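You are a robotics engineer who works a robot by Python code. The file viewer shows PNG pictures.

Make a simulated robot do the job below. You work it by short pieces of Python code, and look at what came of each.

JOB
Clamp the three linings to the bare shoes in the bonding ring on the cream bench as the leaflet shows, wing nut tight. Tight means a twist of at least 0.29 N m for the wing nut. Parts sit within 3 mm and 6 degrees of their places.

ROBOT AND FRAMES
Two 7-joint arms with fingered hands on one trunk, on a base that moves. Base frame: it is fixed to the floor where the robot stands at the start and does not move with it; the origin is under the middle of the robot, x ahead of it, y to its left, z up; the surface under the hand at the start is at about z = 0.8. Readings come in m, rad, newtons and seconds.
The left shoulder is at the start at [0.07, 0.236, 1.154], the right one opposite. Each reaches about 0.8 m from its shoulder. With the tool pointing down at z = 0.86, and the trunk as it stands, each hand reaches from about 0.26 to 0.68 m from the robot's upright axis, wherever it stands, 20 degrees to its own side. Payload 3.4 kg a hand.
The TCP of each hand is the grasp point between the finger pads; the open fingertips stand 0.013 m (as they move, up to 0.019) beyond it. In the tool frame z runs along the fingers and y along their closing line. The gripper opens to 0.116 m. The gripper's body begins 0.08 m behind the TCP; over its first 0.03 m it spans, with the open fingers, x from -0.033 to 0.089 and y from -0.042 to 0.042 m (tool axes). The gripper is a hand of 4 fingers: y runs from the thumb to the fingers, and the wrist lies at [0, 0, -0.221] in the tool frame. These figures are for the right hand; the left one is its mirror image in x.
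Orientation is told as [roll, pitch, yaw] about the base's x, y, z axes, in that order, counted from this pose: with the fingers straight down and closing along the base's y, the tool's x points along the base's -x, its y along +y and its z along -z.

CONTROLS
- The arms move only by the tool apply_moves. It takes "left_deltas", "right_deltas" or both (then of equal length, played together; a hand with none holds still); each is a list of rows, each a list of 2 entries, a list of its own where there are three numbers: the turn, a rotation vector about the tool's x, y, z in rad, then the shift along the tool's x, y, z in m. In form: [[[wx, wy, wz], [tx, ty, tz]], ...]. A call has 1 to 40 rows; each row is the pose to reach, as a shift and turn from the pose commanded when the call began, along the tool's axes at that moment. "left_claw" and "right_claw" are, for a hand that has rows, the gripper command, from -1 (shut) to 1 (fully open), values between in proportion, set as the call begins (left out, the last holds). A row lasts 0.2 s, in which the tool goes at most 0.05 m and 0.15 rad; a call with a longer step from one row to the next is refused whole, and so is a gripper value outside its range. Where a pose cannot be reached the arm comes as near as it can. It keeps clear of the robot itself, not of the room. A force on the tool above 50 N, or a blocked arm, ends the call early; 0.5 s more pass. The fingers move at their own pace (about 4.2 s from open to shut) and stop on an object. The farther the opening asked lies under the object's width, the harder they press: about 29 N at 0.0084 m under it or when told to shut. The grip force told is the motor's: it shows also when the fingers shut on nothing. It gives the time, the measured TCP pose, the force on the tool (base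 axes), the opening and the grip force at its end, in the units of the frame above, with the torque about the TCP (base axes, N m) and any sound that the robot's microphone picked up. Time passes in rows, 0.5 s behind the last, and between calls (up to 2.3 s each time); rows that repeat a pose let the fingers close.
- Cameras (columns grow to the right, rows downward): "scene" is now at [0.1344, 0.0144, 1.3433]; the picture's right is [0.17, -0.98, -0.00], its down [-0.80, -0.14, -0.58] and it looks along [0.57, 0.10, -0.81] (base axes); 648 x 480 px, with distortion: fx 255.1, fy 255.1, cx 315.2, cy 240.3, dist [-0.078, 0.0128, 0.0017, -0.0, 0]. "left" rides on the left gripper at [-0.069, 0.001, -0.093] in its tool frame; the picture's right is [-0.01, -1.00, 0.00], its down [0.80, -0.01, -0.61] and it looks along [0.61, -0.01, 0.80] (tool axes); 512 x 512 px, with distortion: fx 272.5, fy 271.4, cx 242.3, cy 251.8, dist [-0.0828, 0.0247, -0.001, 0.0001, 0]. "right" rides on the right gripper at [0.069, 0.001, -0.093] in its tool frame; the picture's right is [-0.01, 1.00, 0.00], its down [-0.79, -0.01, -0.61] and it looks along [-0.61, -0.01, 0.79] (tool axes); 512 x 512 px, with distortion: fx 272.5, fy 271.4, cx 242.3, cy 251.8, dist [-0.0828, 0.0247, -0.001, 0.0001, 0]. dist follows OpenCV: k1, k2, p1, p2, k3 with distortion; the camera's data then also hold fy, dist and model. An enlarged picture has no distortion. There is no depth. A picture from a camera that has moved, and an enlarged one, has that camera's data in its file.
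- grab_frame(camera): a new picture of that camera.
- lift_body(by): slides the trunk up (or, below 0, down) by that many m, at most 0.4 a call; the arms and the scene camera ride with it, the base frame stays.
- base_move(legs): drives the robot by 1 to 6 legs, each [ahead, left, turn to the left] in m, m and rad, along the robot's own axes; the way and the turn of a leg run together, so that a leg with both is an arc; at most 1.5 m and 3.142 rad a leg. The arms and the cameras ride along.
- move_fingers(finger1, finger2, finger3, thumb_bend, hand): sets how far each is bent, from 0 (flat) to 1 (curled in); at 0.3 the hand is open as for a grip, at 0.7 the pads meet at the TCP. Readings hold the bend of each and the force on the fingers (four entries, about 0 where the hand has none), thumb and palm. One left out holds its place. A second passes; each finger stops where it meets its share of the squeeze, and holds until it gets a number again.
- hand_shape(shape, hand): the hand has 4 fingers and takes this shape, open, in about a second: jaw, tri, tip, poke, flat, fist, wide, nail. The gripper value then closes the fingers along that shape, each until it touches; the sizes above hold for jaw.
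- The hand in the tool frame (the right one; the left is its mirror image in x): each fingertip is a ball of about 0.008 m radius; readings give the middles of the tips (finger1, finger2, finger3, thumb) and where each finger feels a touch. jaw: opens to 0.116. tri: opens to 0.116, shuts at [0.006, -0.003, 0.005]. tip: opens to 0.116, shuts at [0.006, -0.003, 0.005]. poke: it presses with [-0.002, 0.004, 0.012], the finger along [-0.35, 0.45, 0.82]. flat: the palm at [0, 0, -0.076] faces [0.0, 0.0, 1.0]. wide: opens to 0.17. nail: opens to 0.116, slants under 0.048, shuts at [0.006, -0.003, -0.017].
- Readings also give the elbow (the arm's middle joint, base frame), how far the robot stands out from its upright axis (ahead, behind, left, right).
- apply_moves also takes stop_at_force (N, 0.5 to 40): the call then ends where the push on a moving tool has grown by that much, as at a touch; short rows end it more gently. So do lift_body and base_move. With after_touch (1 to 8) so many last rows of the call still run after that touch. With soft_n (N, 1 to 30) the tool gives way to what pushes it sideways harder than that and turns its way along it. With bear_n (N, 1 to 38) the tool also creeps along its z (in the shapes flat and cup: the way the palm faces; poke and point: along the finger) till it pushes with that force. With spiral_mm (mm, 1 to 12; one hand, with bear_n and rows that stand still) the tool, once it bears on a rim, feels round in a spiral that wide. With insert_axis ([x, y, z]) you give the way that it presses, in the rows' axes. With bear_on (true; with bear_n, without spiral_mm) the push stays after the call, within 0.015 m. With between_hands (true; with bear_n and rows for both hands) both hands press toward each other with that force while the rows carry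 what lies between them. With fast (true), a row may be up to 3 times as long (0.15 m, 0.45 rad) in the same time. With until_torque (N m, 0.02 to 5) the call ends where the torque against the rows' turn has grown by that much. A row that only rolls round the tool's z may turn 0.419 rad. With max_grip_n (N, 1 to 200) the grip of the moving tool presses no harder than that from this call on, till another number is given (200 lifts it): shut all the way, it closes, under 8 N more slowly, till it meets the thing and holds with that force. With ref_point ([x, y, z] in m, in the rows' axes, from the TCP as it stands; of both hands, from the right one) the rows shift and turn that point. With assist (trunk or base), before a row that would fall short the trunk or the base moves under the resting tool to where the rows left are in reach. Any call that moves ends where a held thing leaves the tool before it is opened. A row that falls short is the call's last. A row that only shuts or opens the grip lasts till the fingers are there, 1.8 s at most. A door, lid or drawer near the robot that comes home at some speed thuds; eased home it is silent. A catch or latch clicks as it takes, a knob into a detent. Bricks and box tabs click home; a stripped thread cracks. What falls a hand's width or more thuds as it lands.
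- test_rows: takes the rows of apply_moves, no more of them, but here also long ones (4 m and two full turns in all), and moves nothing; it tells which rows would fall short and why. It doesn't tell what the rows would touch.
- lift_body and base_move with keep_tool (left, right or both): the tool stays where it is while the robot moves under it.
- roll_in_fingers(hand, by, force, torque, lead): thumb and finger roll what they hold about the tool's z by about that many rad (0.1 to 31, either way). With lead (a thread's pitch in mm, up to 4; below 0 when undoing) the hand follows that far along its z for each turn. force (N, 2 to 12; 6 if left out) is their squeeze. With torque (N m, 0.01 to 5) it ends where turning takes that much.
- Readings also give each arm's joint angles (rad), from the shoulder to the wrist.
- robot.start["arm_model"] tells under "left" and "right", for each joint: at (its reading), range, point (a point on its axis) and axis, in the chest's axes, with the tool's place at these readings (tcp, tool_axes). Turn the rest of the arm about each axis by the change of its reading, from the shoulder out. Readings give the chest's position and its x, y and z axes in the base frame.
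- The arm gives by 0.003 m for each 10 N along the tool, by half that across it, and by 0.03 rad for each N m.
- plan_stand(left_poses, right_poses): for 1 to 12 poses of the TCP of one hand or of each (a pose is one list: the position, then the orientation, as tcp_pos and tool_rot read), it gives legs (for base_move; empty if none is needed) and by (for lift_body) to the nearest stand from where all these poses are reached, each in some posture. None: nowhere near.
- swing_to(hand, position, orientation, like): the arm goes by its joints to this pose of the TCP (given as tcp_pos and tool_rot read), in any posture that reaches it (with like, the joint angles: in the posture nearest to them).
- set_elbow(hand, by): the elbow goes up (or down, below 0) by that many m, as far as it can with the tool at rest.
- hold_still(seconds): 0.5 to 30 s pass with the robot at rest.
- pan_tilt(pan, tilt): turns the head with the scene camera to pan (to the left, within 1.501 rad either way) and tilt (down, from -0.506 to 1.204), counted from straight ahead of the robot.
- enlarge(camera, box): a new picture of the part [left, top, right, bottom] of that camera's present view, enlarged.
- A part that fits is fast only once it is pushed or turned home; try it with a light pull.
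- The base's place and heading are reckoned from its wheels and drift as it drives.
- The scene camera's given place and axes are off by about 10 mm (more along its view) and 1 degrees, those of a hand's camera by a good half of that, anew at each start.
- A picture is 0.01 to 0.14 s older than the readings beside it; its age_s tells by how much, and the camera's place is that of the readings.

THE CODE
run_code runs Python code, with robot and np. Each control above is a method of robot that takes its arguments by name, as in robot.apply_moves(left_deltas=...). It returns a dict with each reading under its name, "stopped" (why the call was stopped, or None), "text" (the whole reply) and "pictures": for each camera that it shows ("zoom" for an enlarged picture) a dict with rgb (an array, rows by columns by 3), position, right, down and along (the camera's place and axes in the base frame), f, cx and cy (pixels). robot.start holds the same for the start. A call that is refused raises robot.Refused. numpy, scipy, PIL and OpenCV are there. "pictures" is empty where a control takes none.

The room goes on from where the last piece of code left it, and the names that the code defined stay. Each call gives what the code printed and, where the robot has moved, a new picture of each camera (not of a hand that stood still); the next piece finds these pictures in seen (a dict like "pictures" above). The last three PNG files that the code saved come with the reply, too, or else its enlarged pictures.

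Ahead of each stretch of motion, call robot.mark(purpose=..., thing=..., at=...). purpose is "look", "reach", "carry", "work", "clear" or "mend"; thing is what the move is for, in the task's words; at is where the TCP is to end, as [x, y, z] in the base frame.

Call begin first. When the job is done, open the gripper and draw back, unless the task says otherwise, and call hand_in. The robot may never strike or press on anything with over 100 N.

Request:
begin()

```text
The code runs in /workdir/runs/start0.
time: 0.0
left_tcp_pos: [0.5161, 0.2406, 1.1412]
left_tool_rot: [0.0, 0.002, 0.002]
left_contact_force: [0.1, -0.1, -0.2]
left_wrist_torque: [0.01, 0.01, 0.0]
left_opening: 0.1161
left_grasp_force: 0.0
left_shape: jaw
left_bend: [0.3, 0.3, 0.3, 0.3]
left_finger forces: [0.0, 0.1, 0.0, 0.0, 0.0, 0.0]
left_fingertips: [[-0.0185, 0.0659, 0.0046], [0.019, 0.0657, 0.0056], [0.0181, -0.0656, 0.0049], [-0.0188, -0.0661, 0.0054]]
left_joint angles: [1.894, 0.702, -1.379, 1.328, -1.412, 2.012, -0.883]
left_elbow: [0.2847, 0.3904, 1.2291]
right_tcp_pos: [0.4701, -0.2059, 1.0996]
right_tool_rot: [0.0, 0.001, -0.001]
right_contact_force: [0.8, -0.9, -0.6]
right_wrist_torque: [-0.02, 0.0, 0.01]
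right_opening: 0.1157
right_grasp_force: 0.1
right_shape: jaw
right_bend: [0.3, 0.3, 0.3, 0.3]
right_finger forces: [0.1, 0.1, 0.0, 0.0, 0.0, 0.0]
right_fingertips: [[0.019, 0.0661, 0.0054], [-0.0187, 0.0658, 0.0051], [-0.0201, -0.0663, 0.0052], [0.0205, -0.066, 0.0053]]
right_joint angles: [1.684, 0.773, -1.197, 1.663, 1.703, -2.011, -0.637]
right_elbow: [0.2822, -0.4098, 1.188]
trunk travel left (down, up): [-0.661, 0.279]
robot x, y, heading: [0.0023, -0.0028, -0.002]
stands out: [0.612, 0.263, 0.461, 0.482]
chest position: [0.0038, 0.0012, 1.1536]
chest axes: [[1.0, 0.0, -0.0031], [0.0, 1.0, 0.0], [0.0031, 0.0, 1.0]]
head pan, tilt: [0.176, 0.949]
at 0 s; pictures: scene, right, left
```

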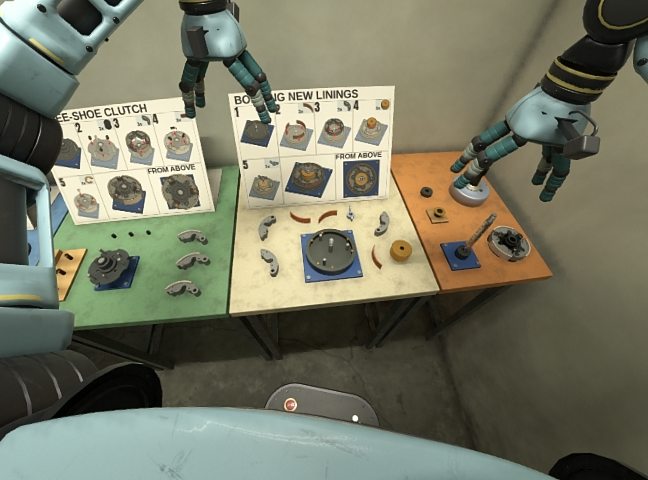

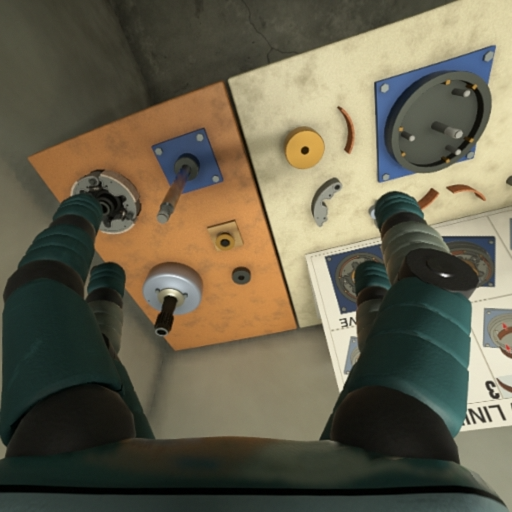

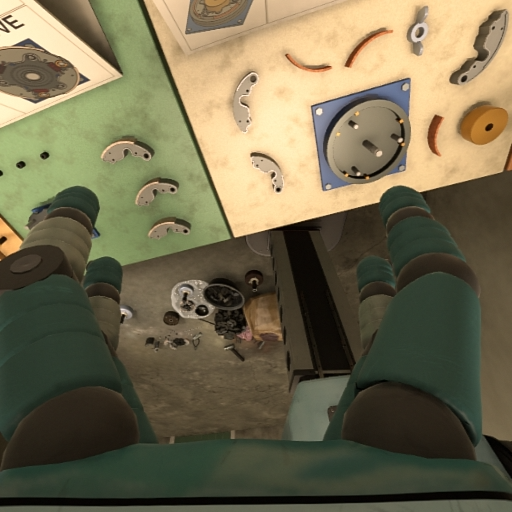

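```python
from PIL import Image
def save(p,name,scale=1):
    im=Image.fromarray(p['rgb'])
    if scale!=1: im=im.resize((int(im.width*scale),int(im.height*scale)),Image.LANCZOS)
    im.save(name)
r=robot.enlarge(camera='scene',box=[225,80,400,210]); z1=r['pictures']['zoom']; print(r['text']); print(z1['rgb'].shape,{k:v for k,v in z1.items() if k!='rgb'})
save(z1,'a.png')
r=robot.enlarge(camera='scene',box=[245,190,425,310]); z2=r['pictures']['zoom']; save(z2,'b.png')
print(robot.start.keys()); print(robot.start['arm_model'])
```

```text
3.50 times; it has an f, cx and cy of its own
(481, 648, 3) {'position': array([0.1344, 0.0144, 1.3433]), 'right': array([ 1.750e-01, -9.846e-01, -5.000e-04]), 'down': array([-0.8021, -0.1422, -0.58  ]), 'along': array([ 0.571 ,  0.1019, -0.8146]), 'f': 893.9, 'cx': 334.0, 'cy': 587.4, 'age_s': 0.076}
dict_keys(['stopped', 'text', 'time', 'left_tcp_pos', 'left_tool_rot', 'left_contact_force', 'left_wrist_torque', 'left_opening', 'left_grasp_force', 'left_shape', 'left_bend', 'left_finger forces', 'left_fingertips', 'left_joint angles', 'left_elbow', 'right_tcp_pos', 'right_tool_rot', 'right_contact_force', 'right_wrist_torque', 'right_opening', 'right_grasp_force', 'right_shape', 'right_bend', 'right_finger forces', 'right_fingertips', 'right_joint angles', 'right_elbow', 'trunk travel left (down, up)', 'robot x, y, heading', 'stands out', 'chest position', 'chest axes', 'head pan, tilt', 'pictures', 'arm_model'])
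{'left': {'at': [1.89316, 0.70197, -1.37951, 1.32854, -1.41284, 2.01167, -0.88383], 'range': [[-1.15192, 2.96706], [-0.40143, 2.56563], [-2.56563, 2.56563], [0.03491, 2.51327], [-2.86234, 2.86234], [-2.00713, 2.00713], [-3.00197, 3.00197]], 'point': [[0.0664, 0.1692, 0.0003], [0.0664, 0.2361, 0.0003], [0.1258, 0.289, 0.0203], [0.2798, 0.3912, 0.0781], [0.3639, 0.3586, 0.124], [0.5079, 0.2404, 0.2128], [0.5082, 0.2404, 0.1578]], 'axis': [[0.0, -1.0, 0.0], [-0.3198, 0.0, 0.9475], [-0.7235, -0.6457, -0.2442], [0.4303, -0.1451, -0.8909], [-0.6976, 0.5729, -0.4302], [0.6335, 0.7738, 0.0033], [-0.0052, 0.0, 1.0]], 'slides': [False, False, False, False, False, False, False], 'tcp': [0.509, 0.2404, -0.0086], 'tool_axes': [[-1.0, -0.0009, -0.0052], [-0.0009, 1.0, 0.0], [0.0052, 0.0, -1.0]]}, 'right': {'at': [1.68459, 0.77405, -1.19695, 1.6633, 1.70344, -2.01114, -0.6367], 'range': [[-1.15192, 2.96706], [-0.40143, 2.56563], [-2.56563, 2.56563], [0.03491, 2.51327], [-2.86234, 2.86234], [-2.00713, 2.00713], [-3.00197, 3.00197]], 'point': [[0.0664, -0.1692, 0.0003], [0.0664, -0.2361, 0.0003], [0.1247, -0.2935, 0.0071], [0.278, -0.4082, 0.0357], [0.3518, -0.3558, 0.0809], [0.4623, -0.2057, 0.1695], [0.4626, -0.2057, 0.1145]], 'axis': [[0.0, -1.0, 0.0], [0.1167, 0.0, -0.9932], [0.7102, -0.699, 0.0834], [-0.3622, -0.2612, 0.8947], [0.5355, 0.7274, 0.4291], [0.8041, -0.5944, 0.0042], [0.0053, 0.0, -1.0]], 'slides': [False, False, False, False, False, False, False], 'tcp': [0.4635, -0.2057, -0.0519], 'tool_axes': [[-1.0, 0.0, -0.0053], [0.0, 1.0, 0.0], [0.0053, 0.0, -1.0]]}}
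at 0 s; pictures: a.png, b.png
```

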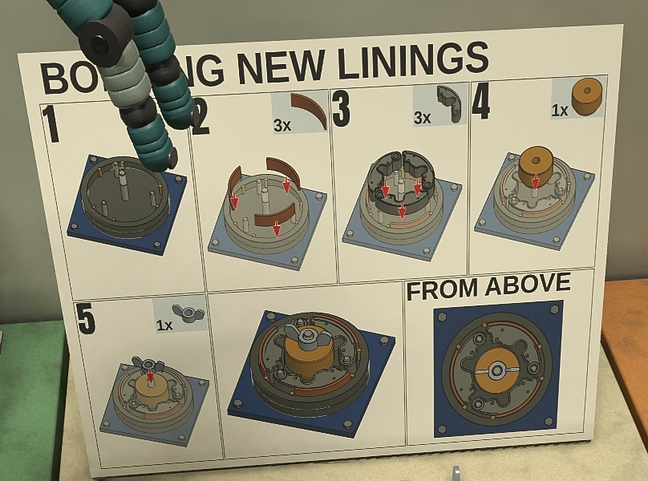

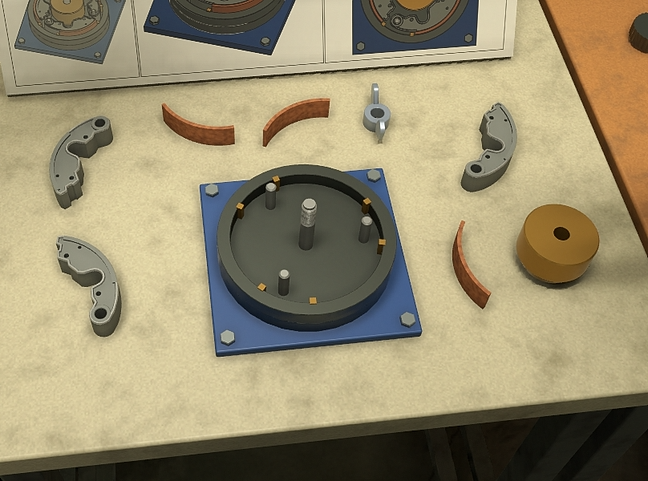

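```python
def zoom(cam,box,name=None,scale=1):
    z=robot.enlarge(camera=cam,box=list(box))['pictures']['zoom']
    if name: save(z,name,scale)
    return z
za=zoom('scene',[333,155,393,205],'a.png',1.6)
zb=zoom('scene',[275,105,355,160],'b.png',1.6)
zc=zoom('scene',[280,155,340,205],'c.png',1.6)
```

```text
at 0 s; pictures: a.png, b.png, c.png
```

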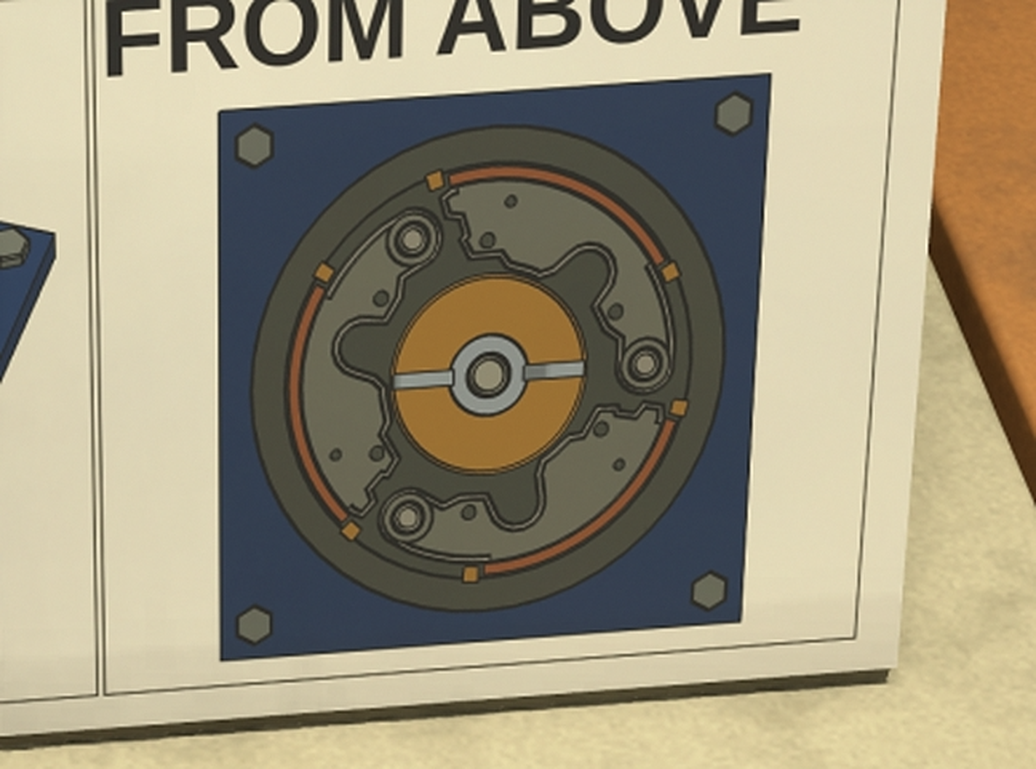

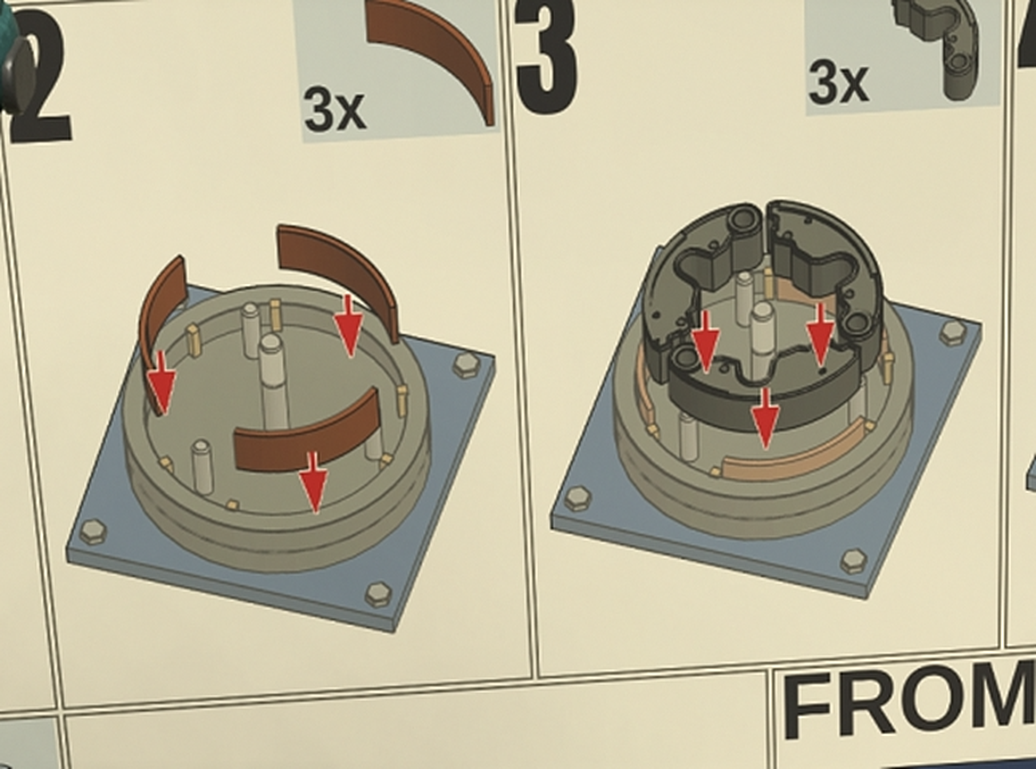

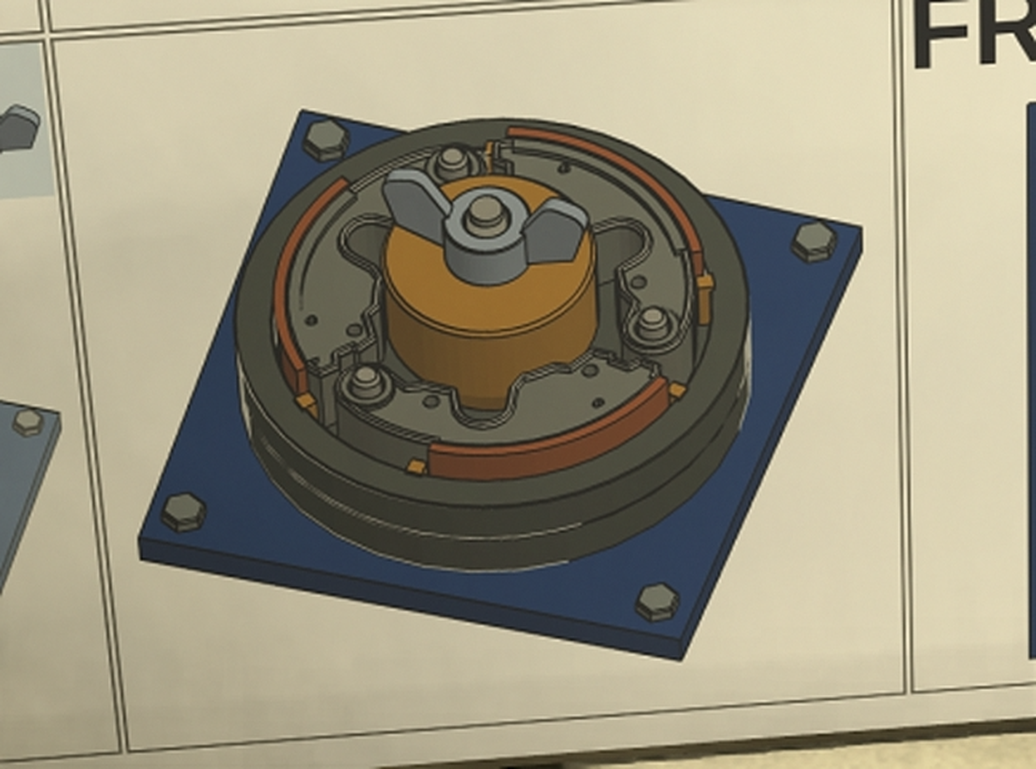

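```python
za=zoom('scene',[345,95,400,155],'a.png',1.6)
zb=zoom('scene',[238,155,290,210],'b.png',1.6)
zS=zoom('scene',[295,220,370,286],'c.png',1.8)
```

```text
at 0 s; pictures: a.png, b.png, c.png
```

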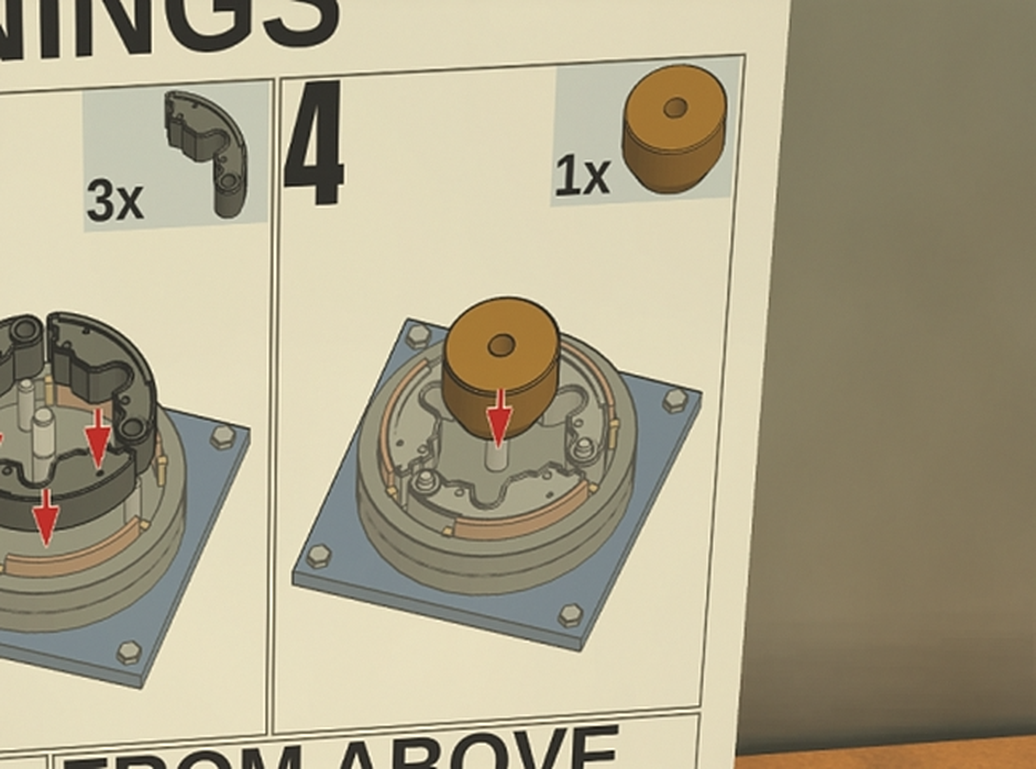

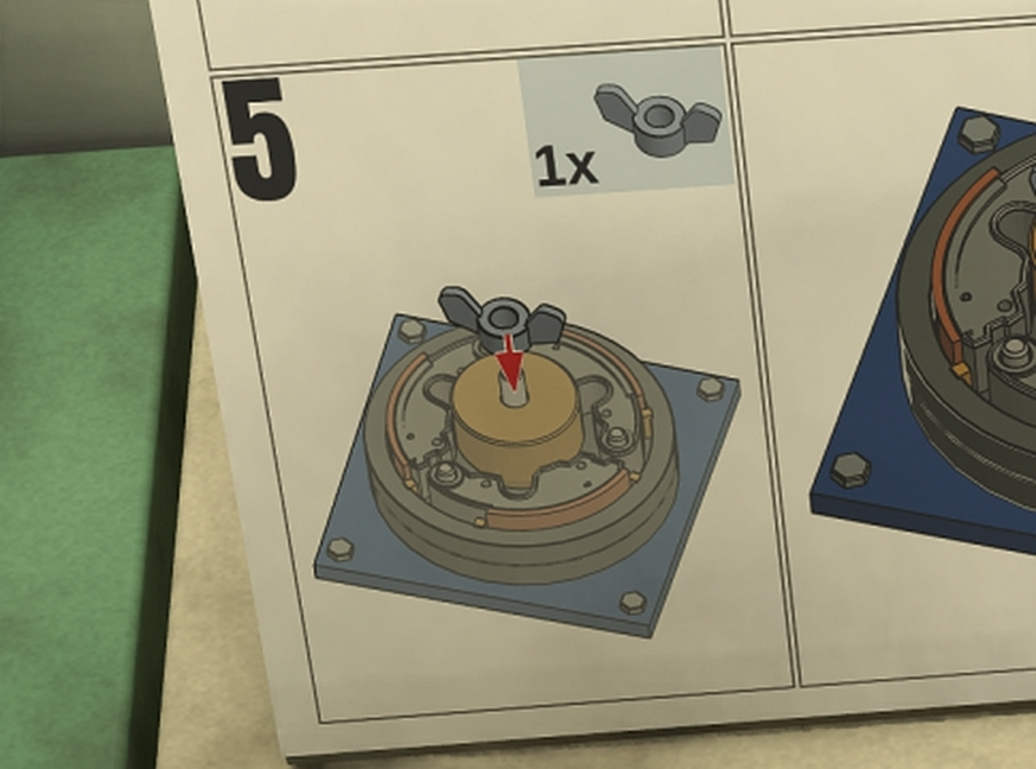

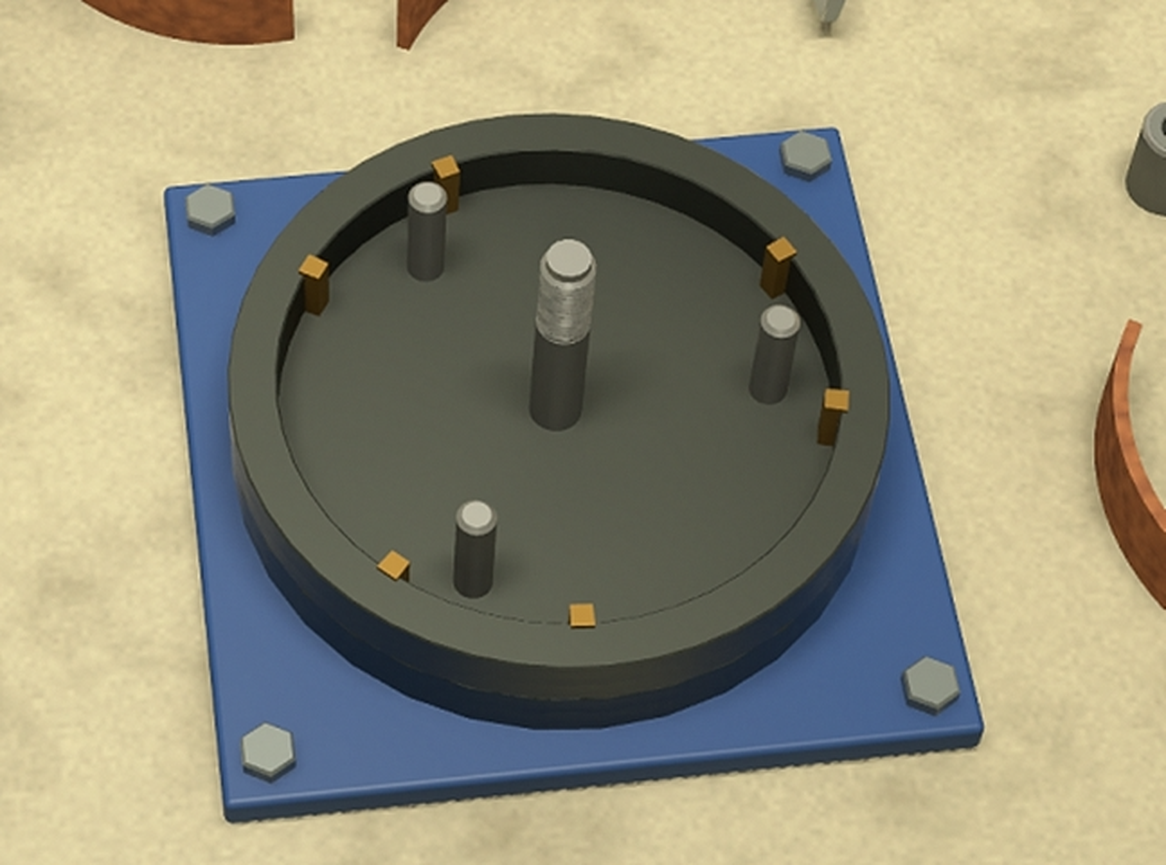

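```python
zL=zoom('left',[300,70,425,195],'a.png',2)
zR=zoom('right',[365,45,505,185],'b.png',2)
zL2=zoom('left',[220,0,512,230],'c.png',2)
```

```text
at 0 s; pictures: a.png, b.png, c.png
```

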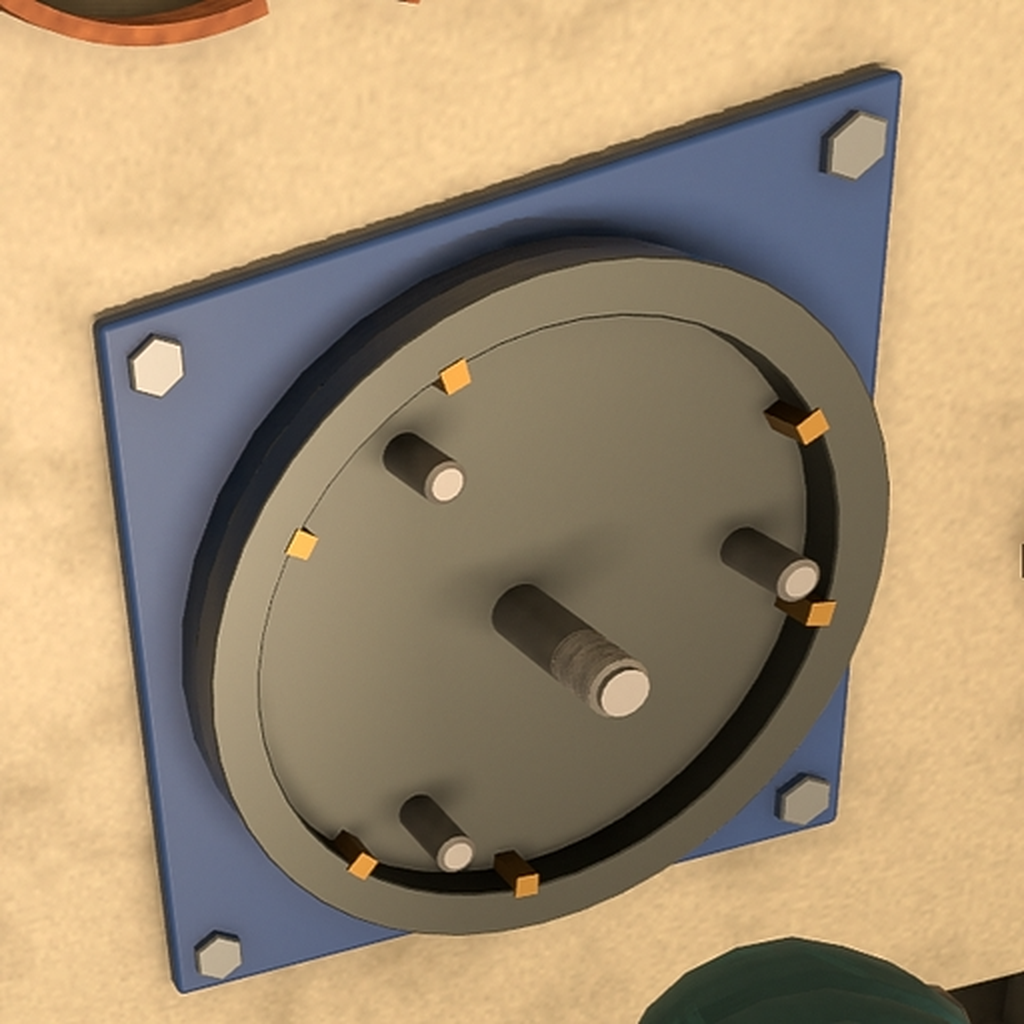

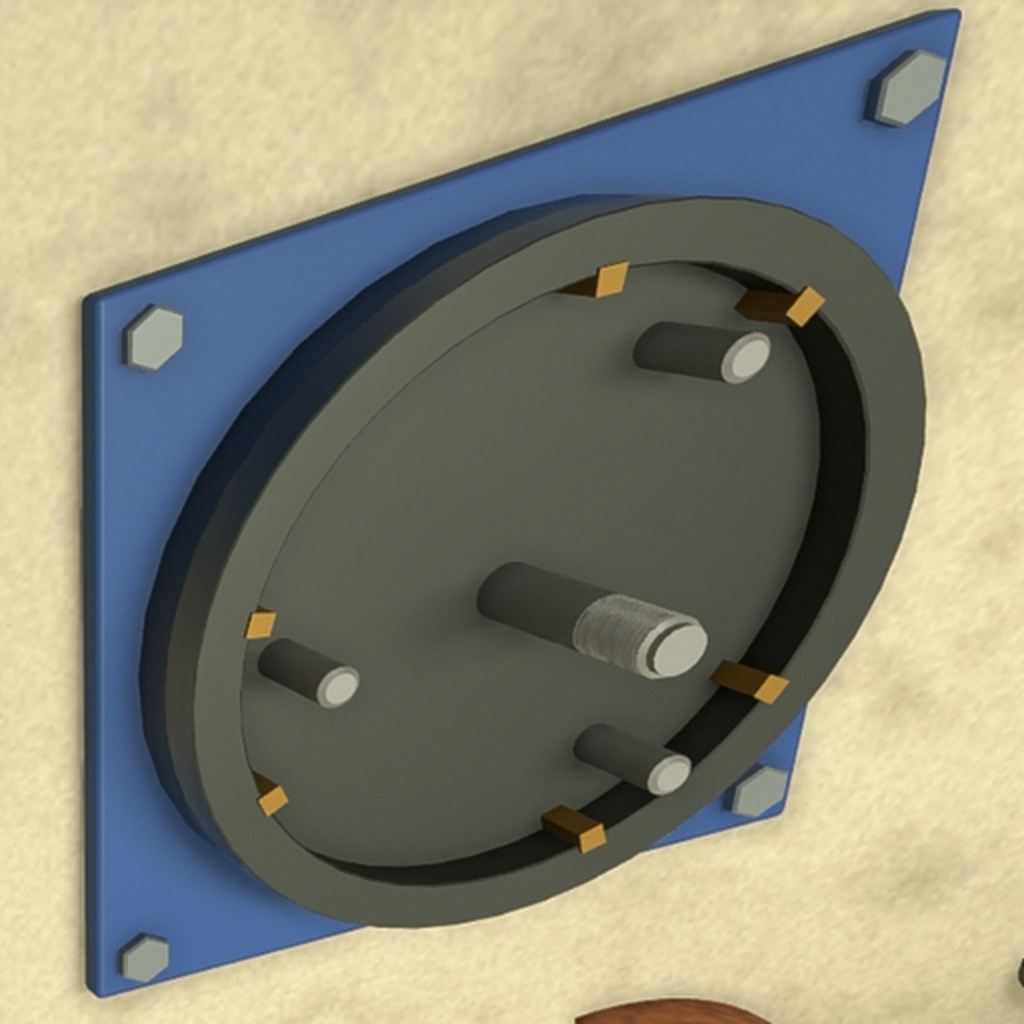

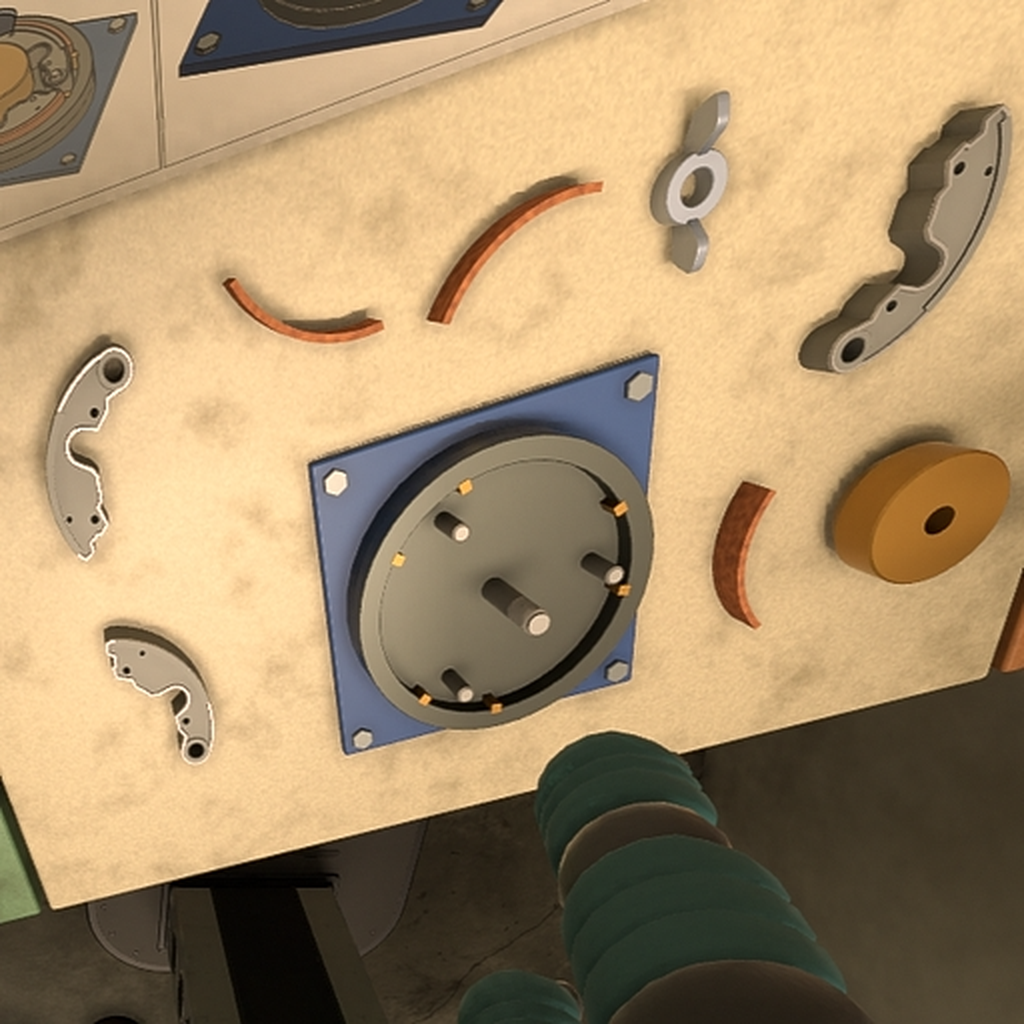

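```python
import cv2, pickle
from scipy.spatial.transform import Rotation as Rot
from scipy.optimize import least_squares
np.set_printoptions(precision=4,suppress=True,linewidth=150)
CAL={'scene':np.zeros(6),'left':np.zeros(6),'right':np.zeros(6)}
def campose(z,cam,cal=None):
    c=(cal or CAL)[cam]
    R=np.array([z['right'],z['down'],z['along']]).T
    U,_,Vt=np.linalg.svd(R); R=U@Vt
    return np.array(z['position'])+R@c[:3], R@Rot.from_rotvec(c[3:6]).as_matrix()
def proj(z,cam,P,cal=None):
    o,R=campose(z,cam,cal); q=(np.atleast_2d(P)-o)@R
    return np.squeeze(np.c_[z['f']*q[:,0]/q[:,2]+z['cx'], z['f']*q[:,1]/q[:,2]+z['cy']])
def ray(z,cam,uv,s=1):
    o,R=campose(z,cam); u,v=(np.array(uv,float)+.5)/s-.5
    d=R@np.array([(u-z['cx'])/z['f'],(v-z['cy'])/z['f'],1]); return o,d/np.linalg.norm(d)
def onz(z,cam,uv,h,s=1):
    o,d=ray(z,cam,uv,s); return o+d*(h-o[2])/d[2]
def tri(rays):
    A=np.zeros((3,3));b=np.zeros(3)
    for o,d in rays:
        M=np.eye(3)-np.outer(d,d);A+=M;b+=M@o
    p=np.linalg.solve(A,b)
    return p,[round(1000*np.linalg.norm(np.cross(p-o,d)),2) for o,d in rays]
OBS=[]
def addobs(z,cam,s,d):
    zz={k:v for k,v in z.items() if k!='rgb'}
    for n,uv in d.items(): OBS.append((zz,cam,n,(np.array(uv,float)+.5)/s-.5))
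addobs(zS,'scene',1.8,dict(FL=(210,207),FR=(805,153),NR=(931,682),NL=(268,749),P1=(428,196),P2=(780,320),P3=(476,516),C=(568,258),B1=(445,166),B2=(781,249),B3=(836,400),B4=(582,615),B5=(393,566),B6=(314,267)))
addobs(zL,'left',2,dict(FL=(157,366),FR=(858,145),NR=(805,800),NL=(219,957),P1=(447,484),P2=(798,580),P3=(456,854),C=(624,692),B1=(455,376),B2=(812,426),B3=(820,613),B4=(526,884),B5=(363,865),B6=(301,544)))
addobs(zR,'right',2,dict(NR=(155,337),NL=(910,88),FL=(760,791),FR=(146,958),P3=(750,356),P2=(340,687),P1=(671,774),C=(680,649),B4=(611,279),B5=(805,306),B6=(770,688),B1=(592,836),B2=(273,800),B3=(261,624)))
PT={}
def bundle(verbose=True):
    names=sorted({o[2] for o in OBS})
    for n in names:
        if n not in PT: PT[n]=tri([ray(o[0],o[1],o[3]) for o in OBS if o[2]==n])[0]
    cams=['scene','left','right']
    x0=np.r_[np.concatenate([CAL[c] for c in cams]),np.concatenate([PT[n] for n in names])]
    def un(x): return {c:x[6*i:6*i+6] for i,c in enumerate(cams)},{n:x[18+3*i:21+3*i] for i,n in enumerate(names)}
    def f(x):
        cal,pt=un(x); r=[]
        for z,c,n,uv in OBS: r+=list((proj(z,c,pt[n],cal)-uv)/0.7)
        for c in cams:
            k=1 if c=='scene' else .55
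            r+=list(cal[c][:3]/(k*np.array([.006,.006,.01])))+list(cal[c][3:]/(k*.011))
        return np.array(r)
    s=least_squares(f,x0,x_scale=0.001); cal,pt=un(s.x); CAL.update(cal); PT.update(pt)
    if verbose:
        print('rms',np.sqrt(np.mean(s.fun[:-18]**2))*.7); print(CAL)
        for n in names: print(n,PT[n])
bundle()
```

```text
rms 0.2040565589387617
{'scene': array([-0.0083, -0.001 , -0.0075,  0.0007, -0.0071, -0.0046]), 'left': array([ 0.0025, -0.0009, -0.0021,  0.0009,  0.0021,  0.0036]), 'right': array([ 0.    , -0.001 ,  0.0011,  0.0005,  0.005 , -0.0015])}
B1 [0.5196 0.0786 0.8312]
B2 [0.512  0.0119 0.8307]
B3 [ 0.4797 -0.0021  0.8303]
B4 [0.4259 0.0379 0.83  ]
B5 [0.4298 0.0728 0.8302]
B6 [0.4914 0.0994 0.831 ]
C [0.476  0.0496 0.8677]
FL [0.5172 0.126  0.8097]
FR [0.5529 0.0091 0.8094]
NL [0.4003 0.0905 0.8085]
NR [ 0.436  -0.0265  0.808 ]
P1 [0.5042 0.0795 0.8418]
P2 [0.4883 0.0105 0.841 ]
P3 [0.4362 0.0591 0.841 ]
at 0 s; pictures: none, as the robot has not moved
```

```python
zS1=zoom('scene',[285,200,365,235],'a.png',2)
zL1=zoom('left',[280,0,440,90],'b.png',2)
zR1=zoom('right',[400,160,500,230],'c.png',2)
```

```text
at 0 s; pictures: a.png, b.png, c.png
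```

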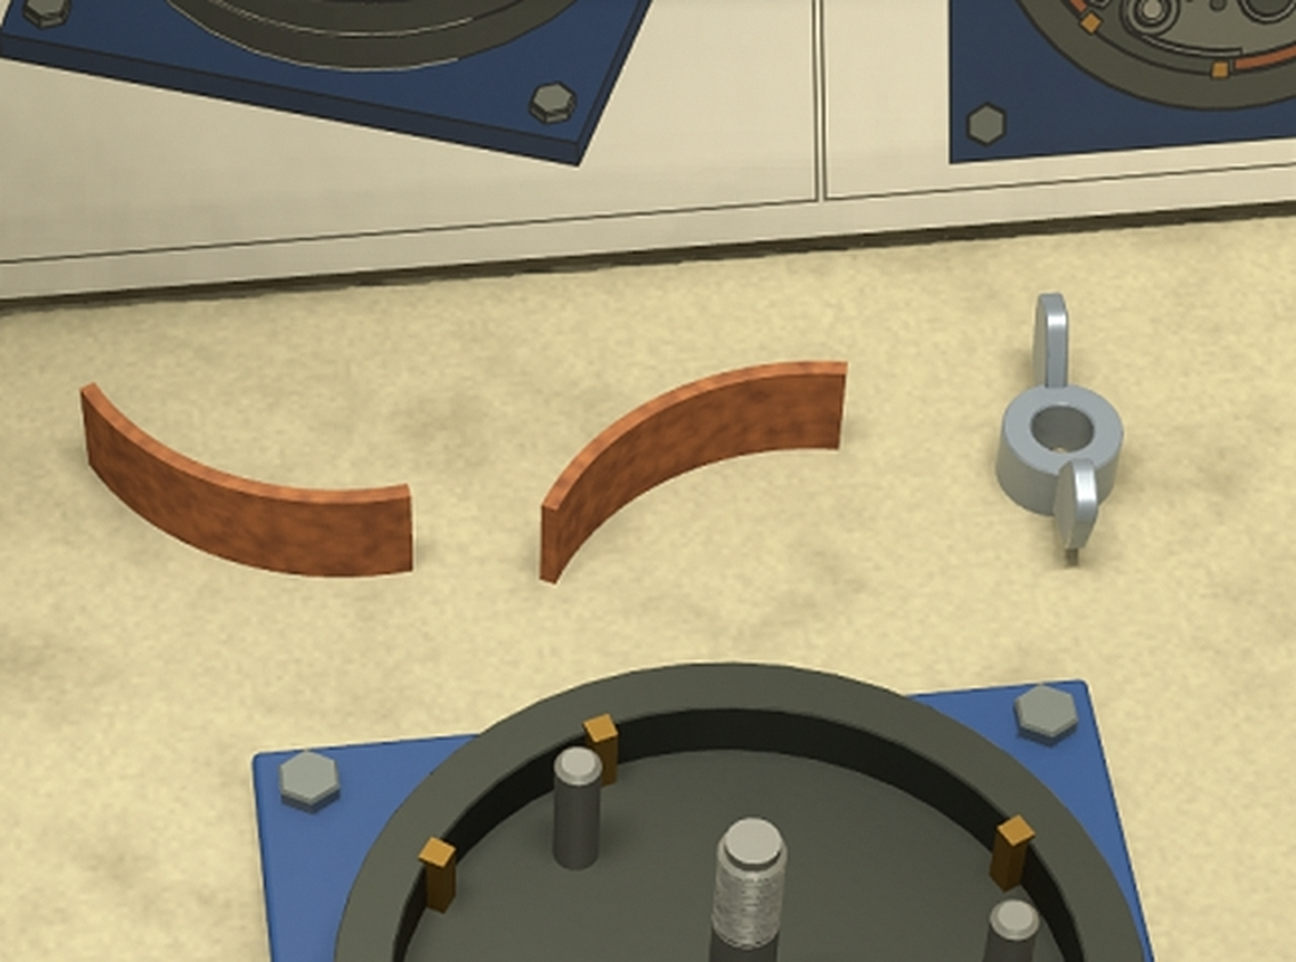

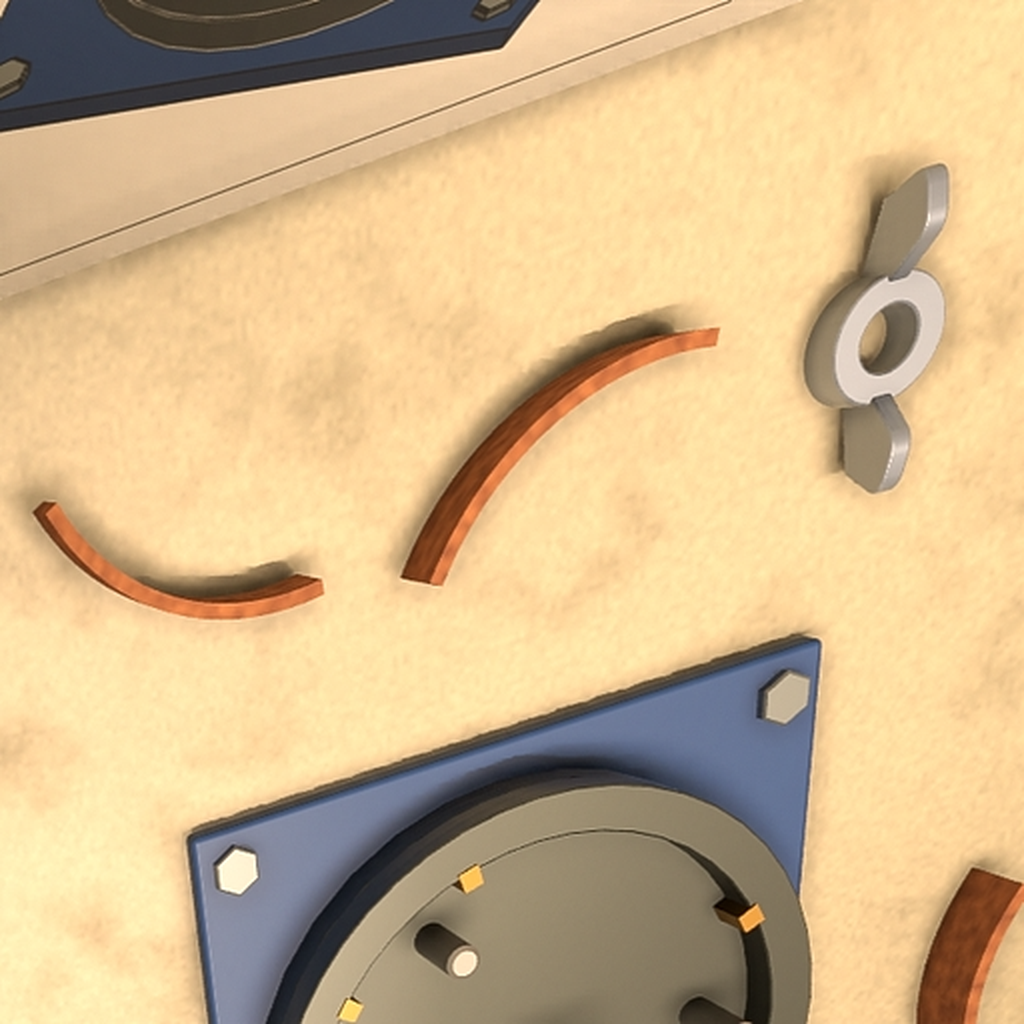

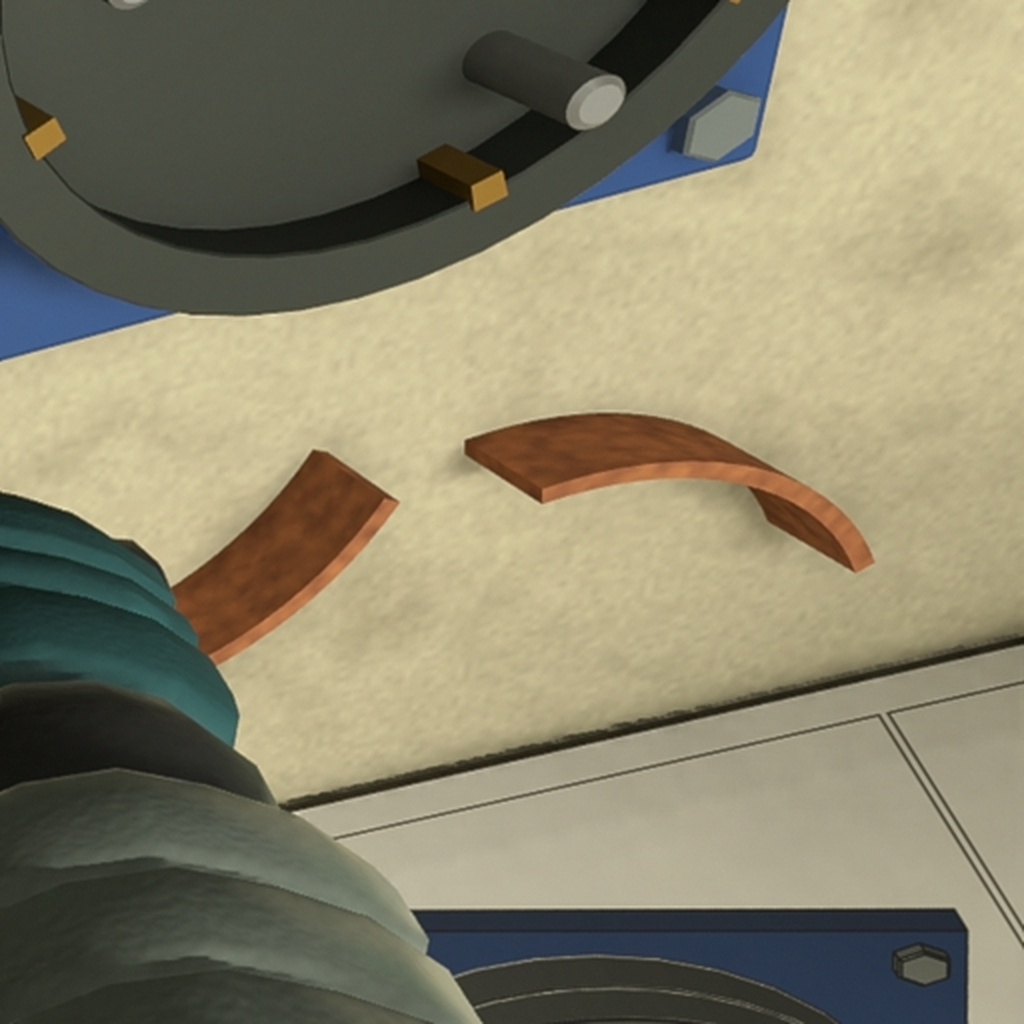

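```python
zS2=zoom('scene',[355,205,425,275],'a.png',2)
zL2=zoom('left',[415,60,512,165],'b.png',2)
zR2=zoom('right',[275,100,385,230],'c.png',2)
```

```text
at 0 s; pictures: a.png, b.png, c.png
```

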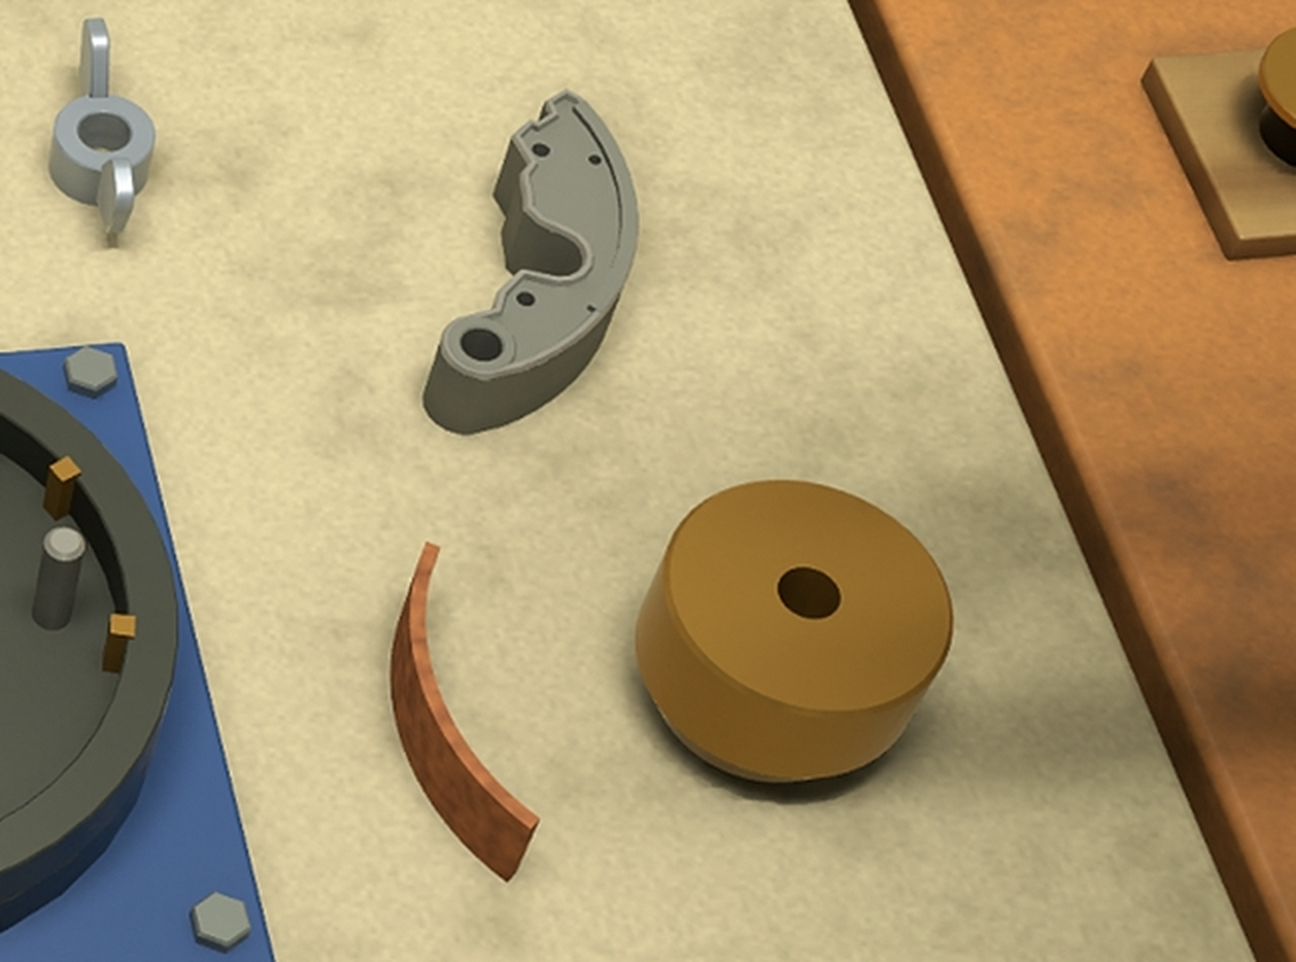

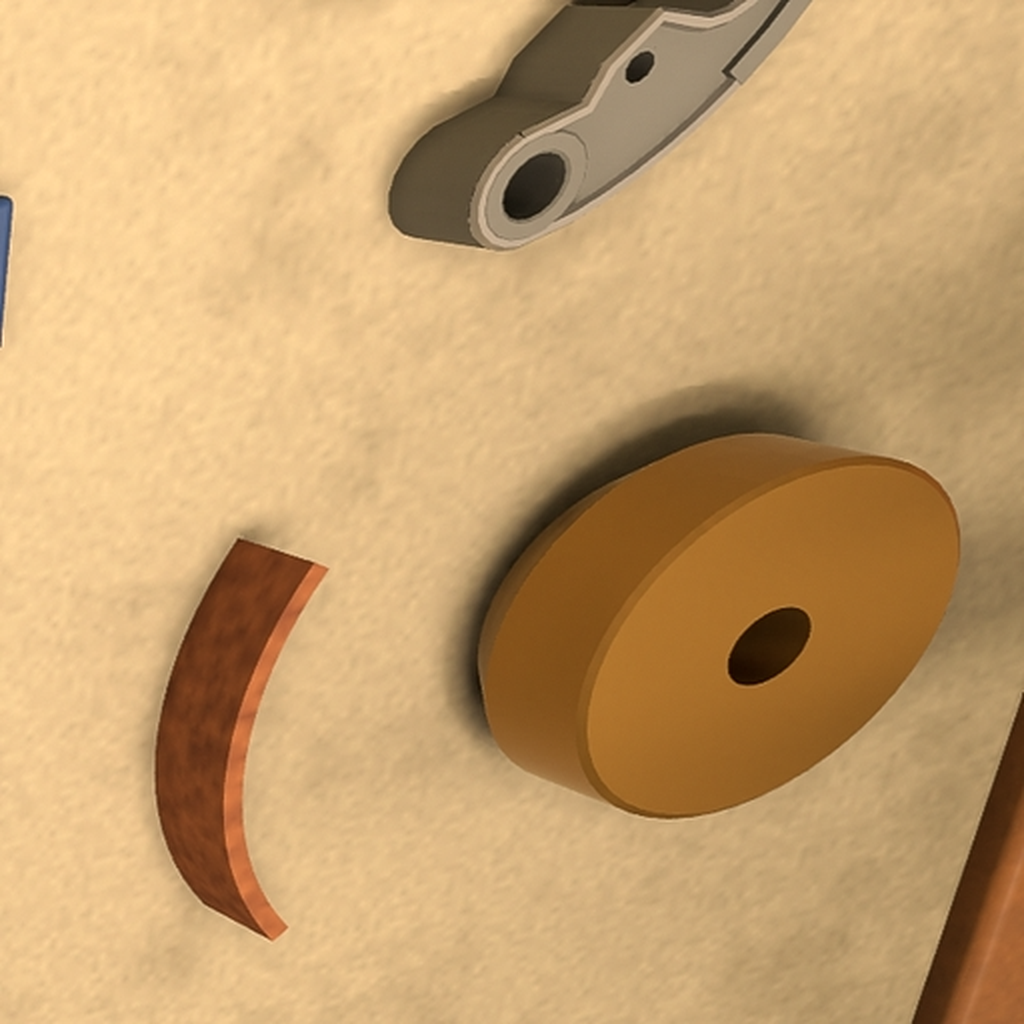

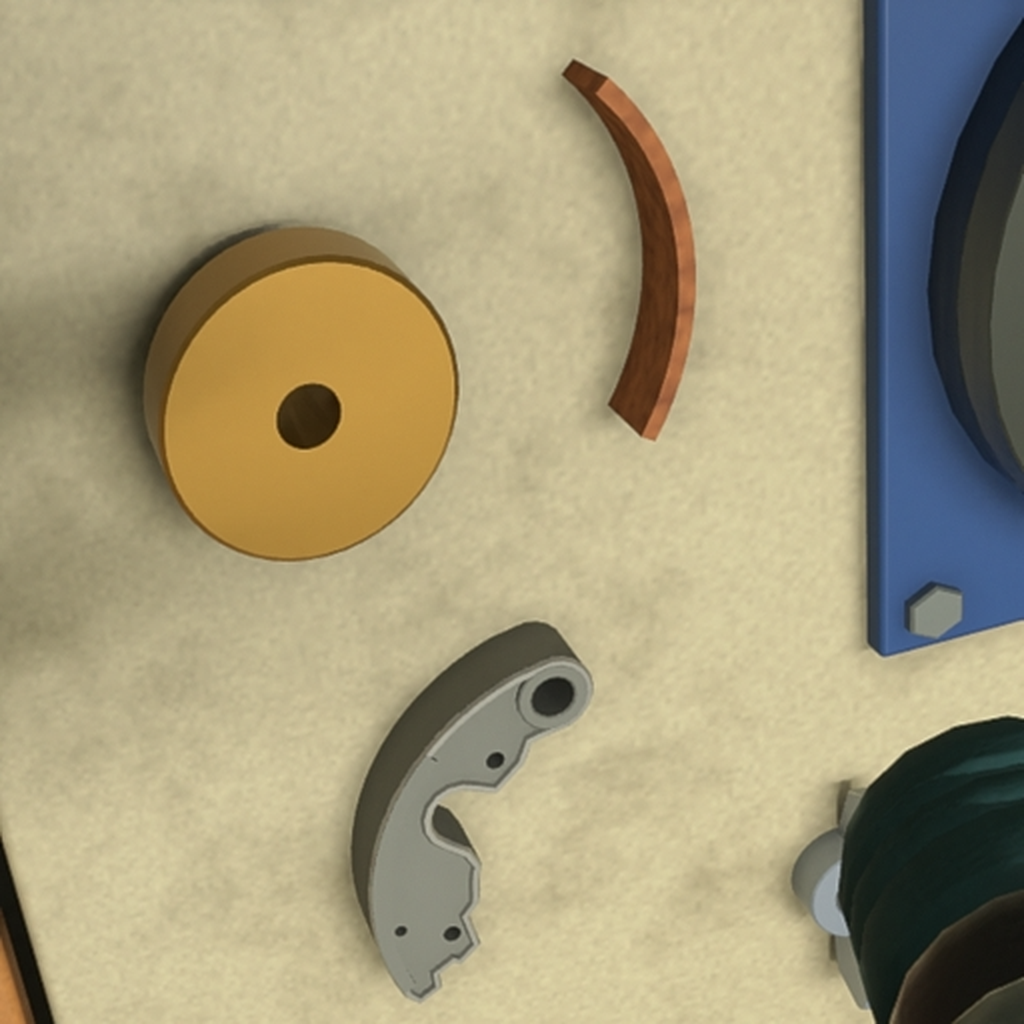

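```python
zS3=zoom('scene',[245,208,295,282],'a.png',2)
zL3=zoom('left',[205,65,290,140],'b.png',2)
zL4=zoom('left',[225,130,310,215],'c.png',2)
```

```text
at 0 s; pictures: a.png, b.png, c.png
```

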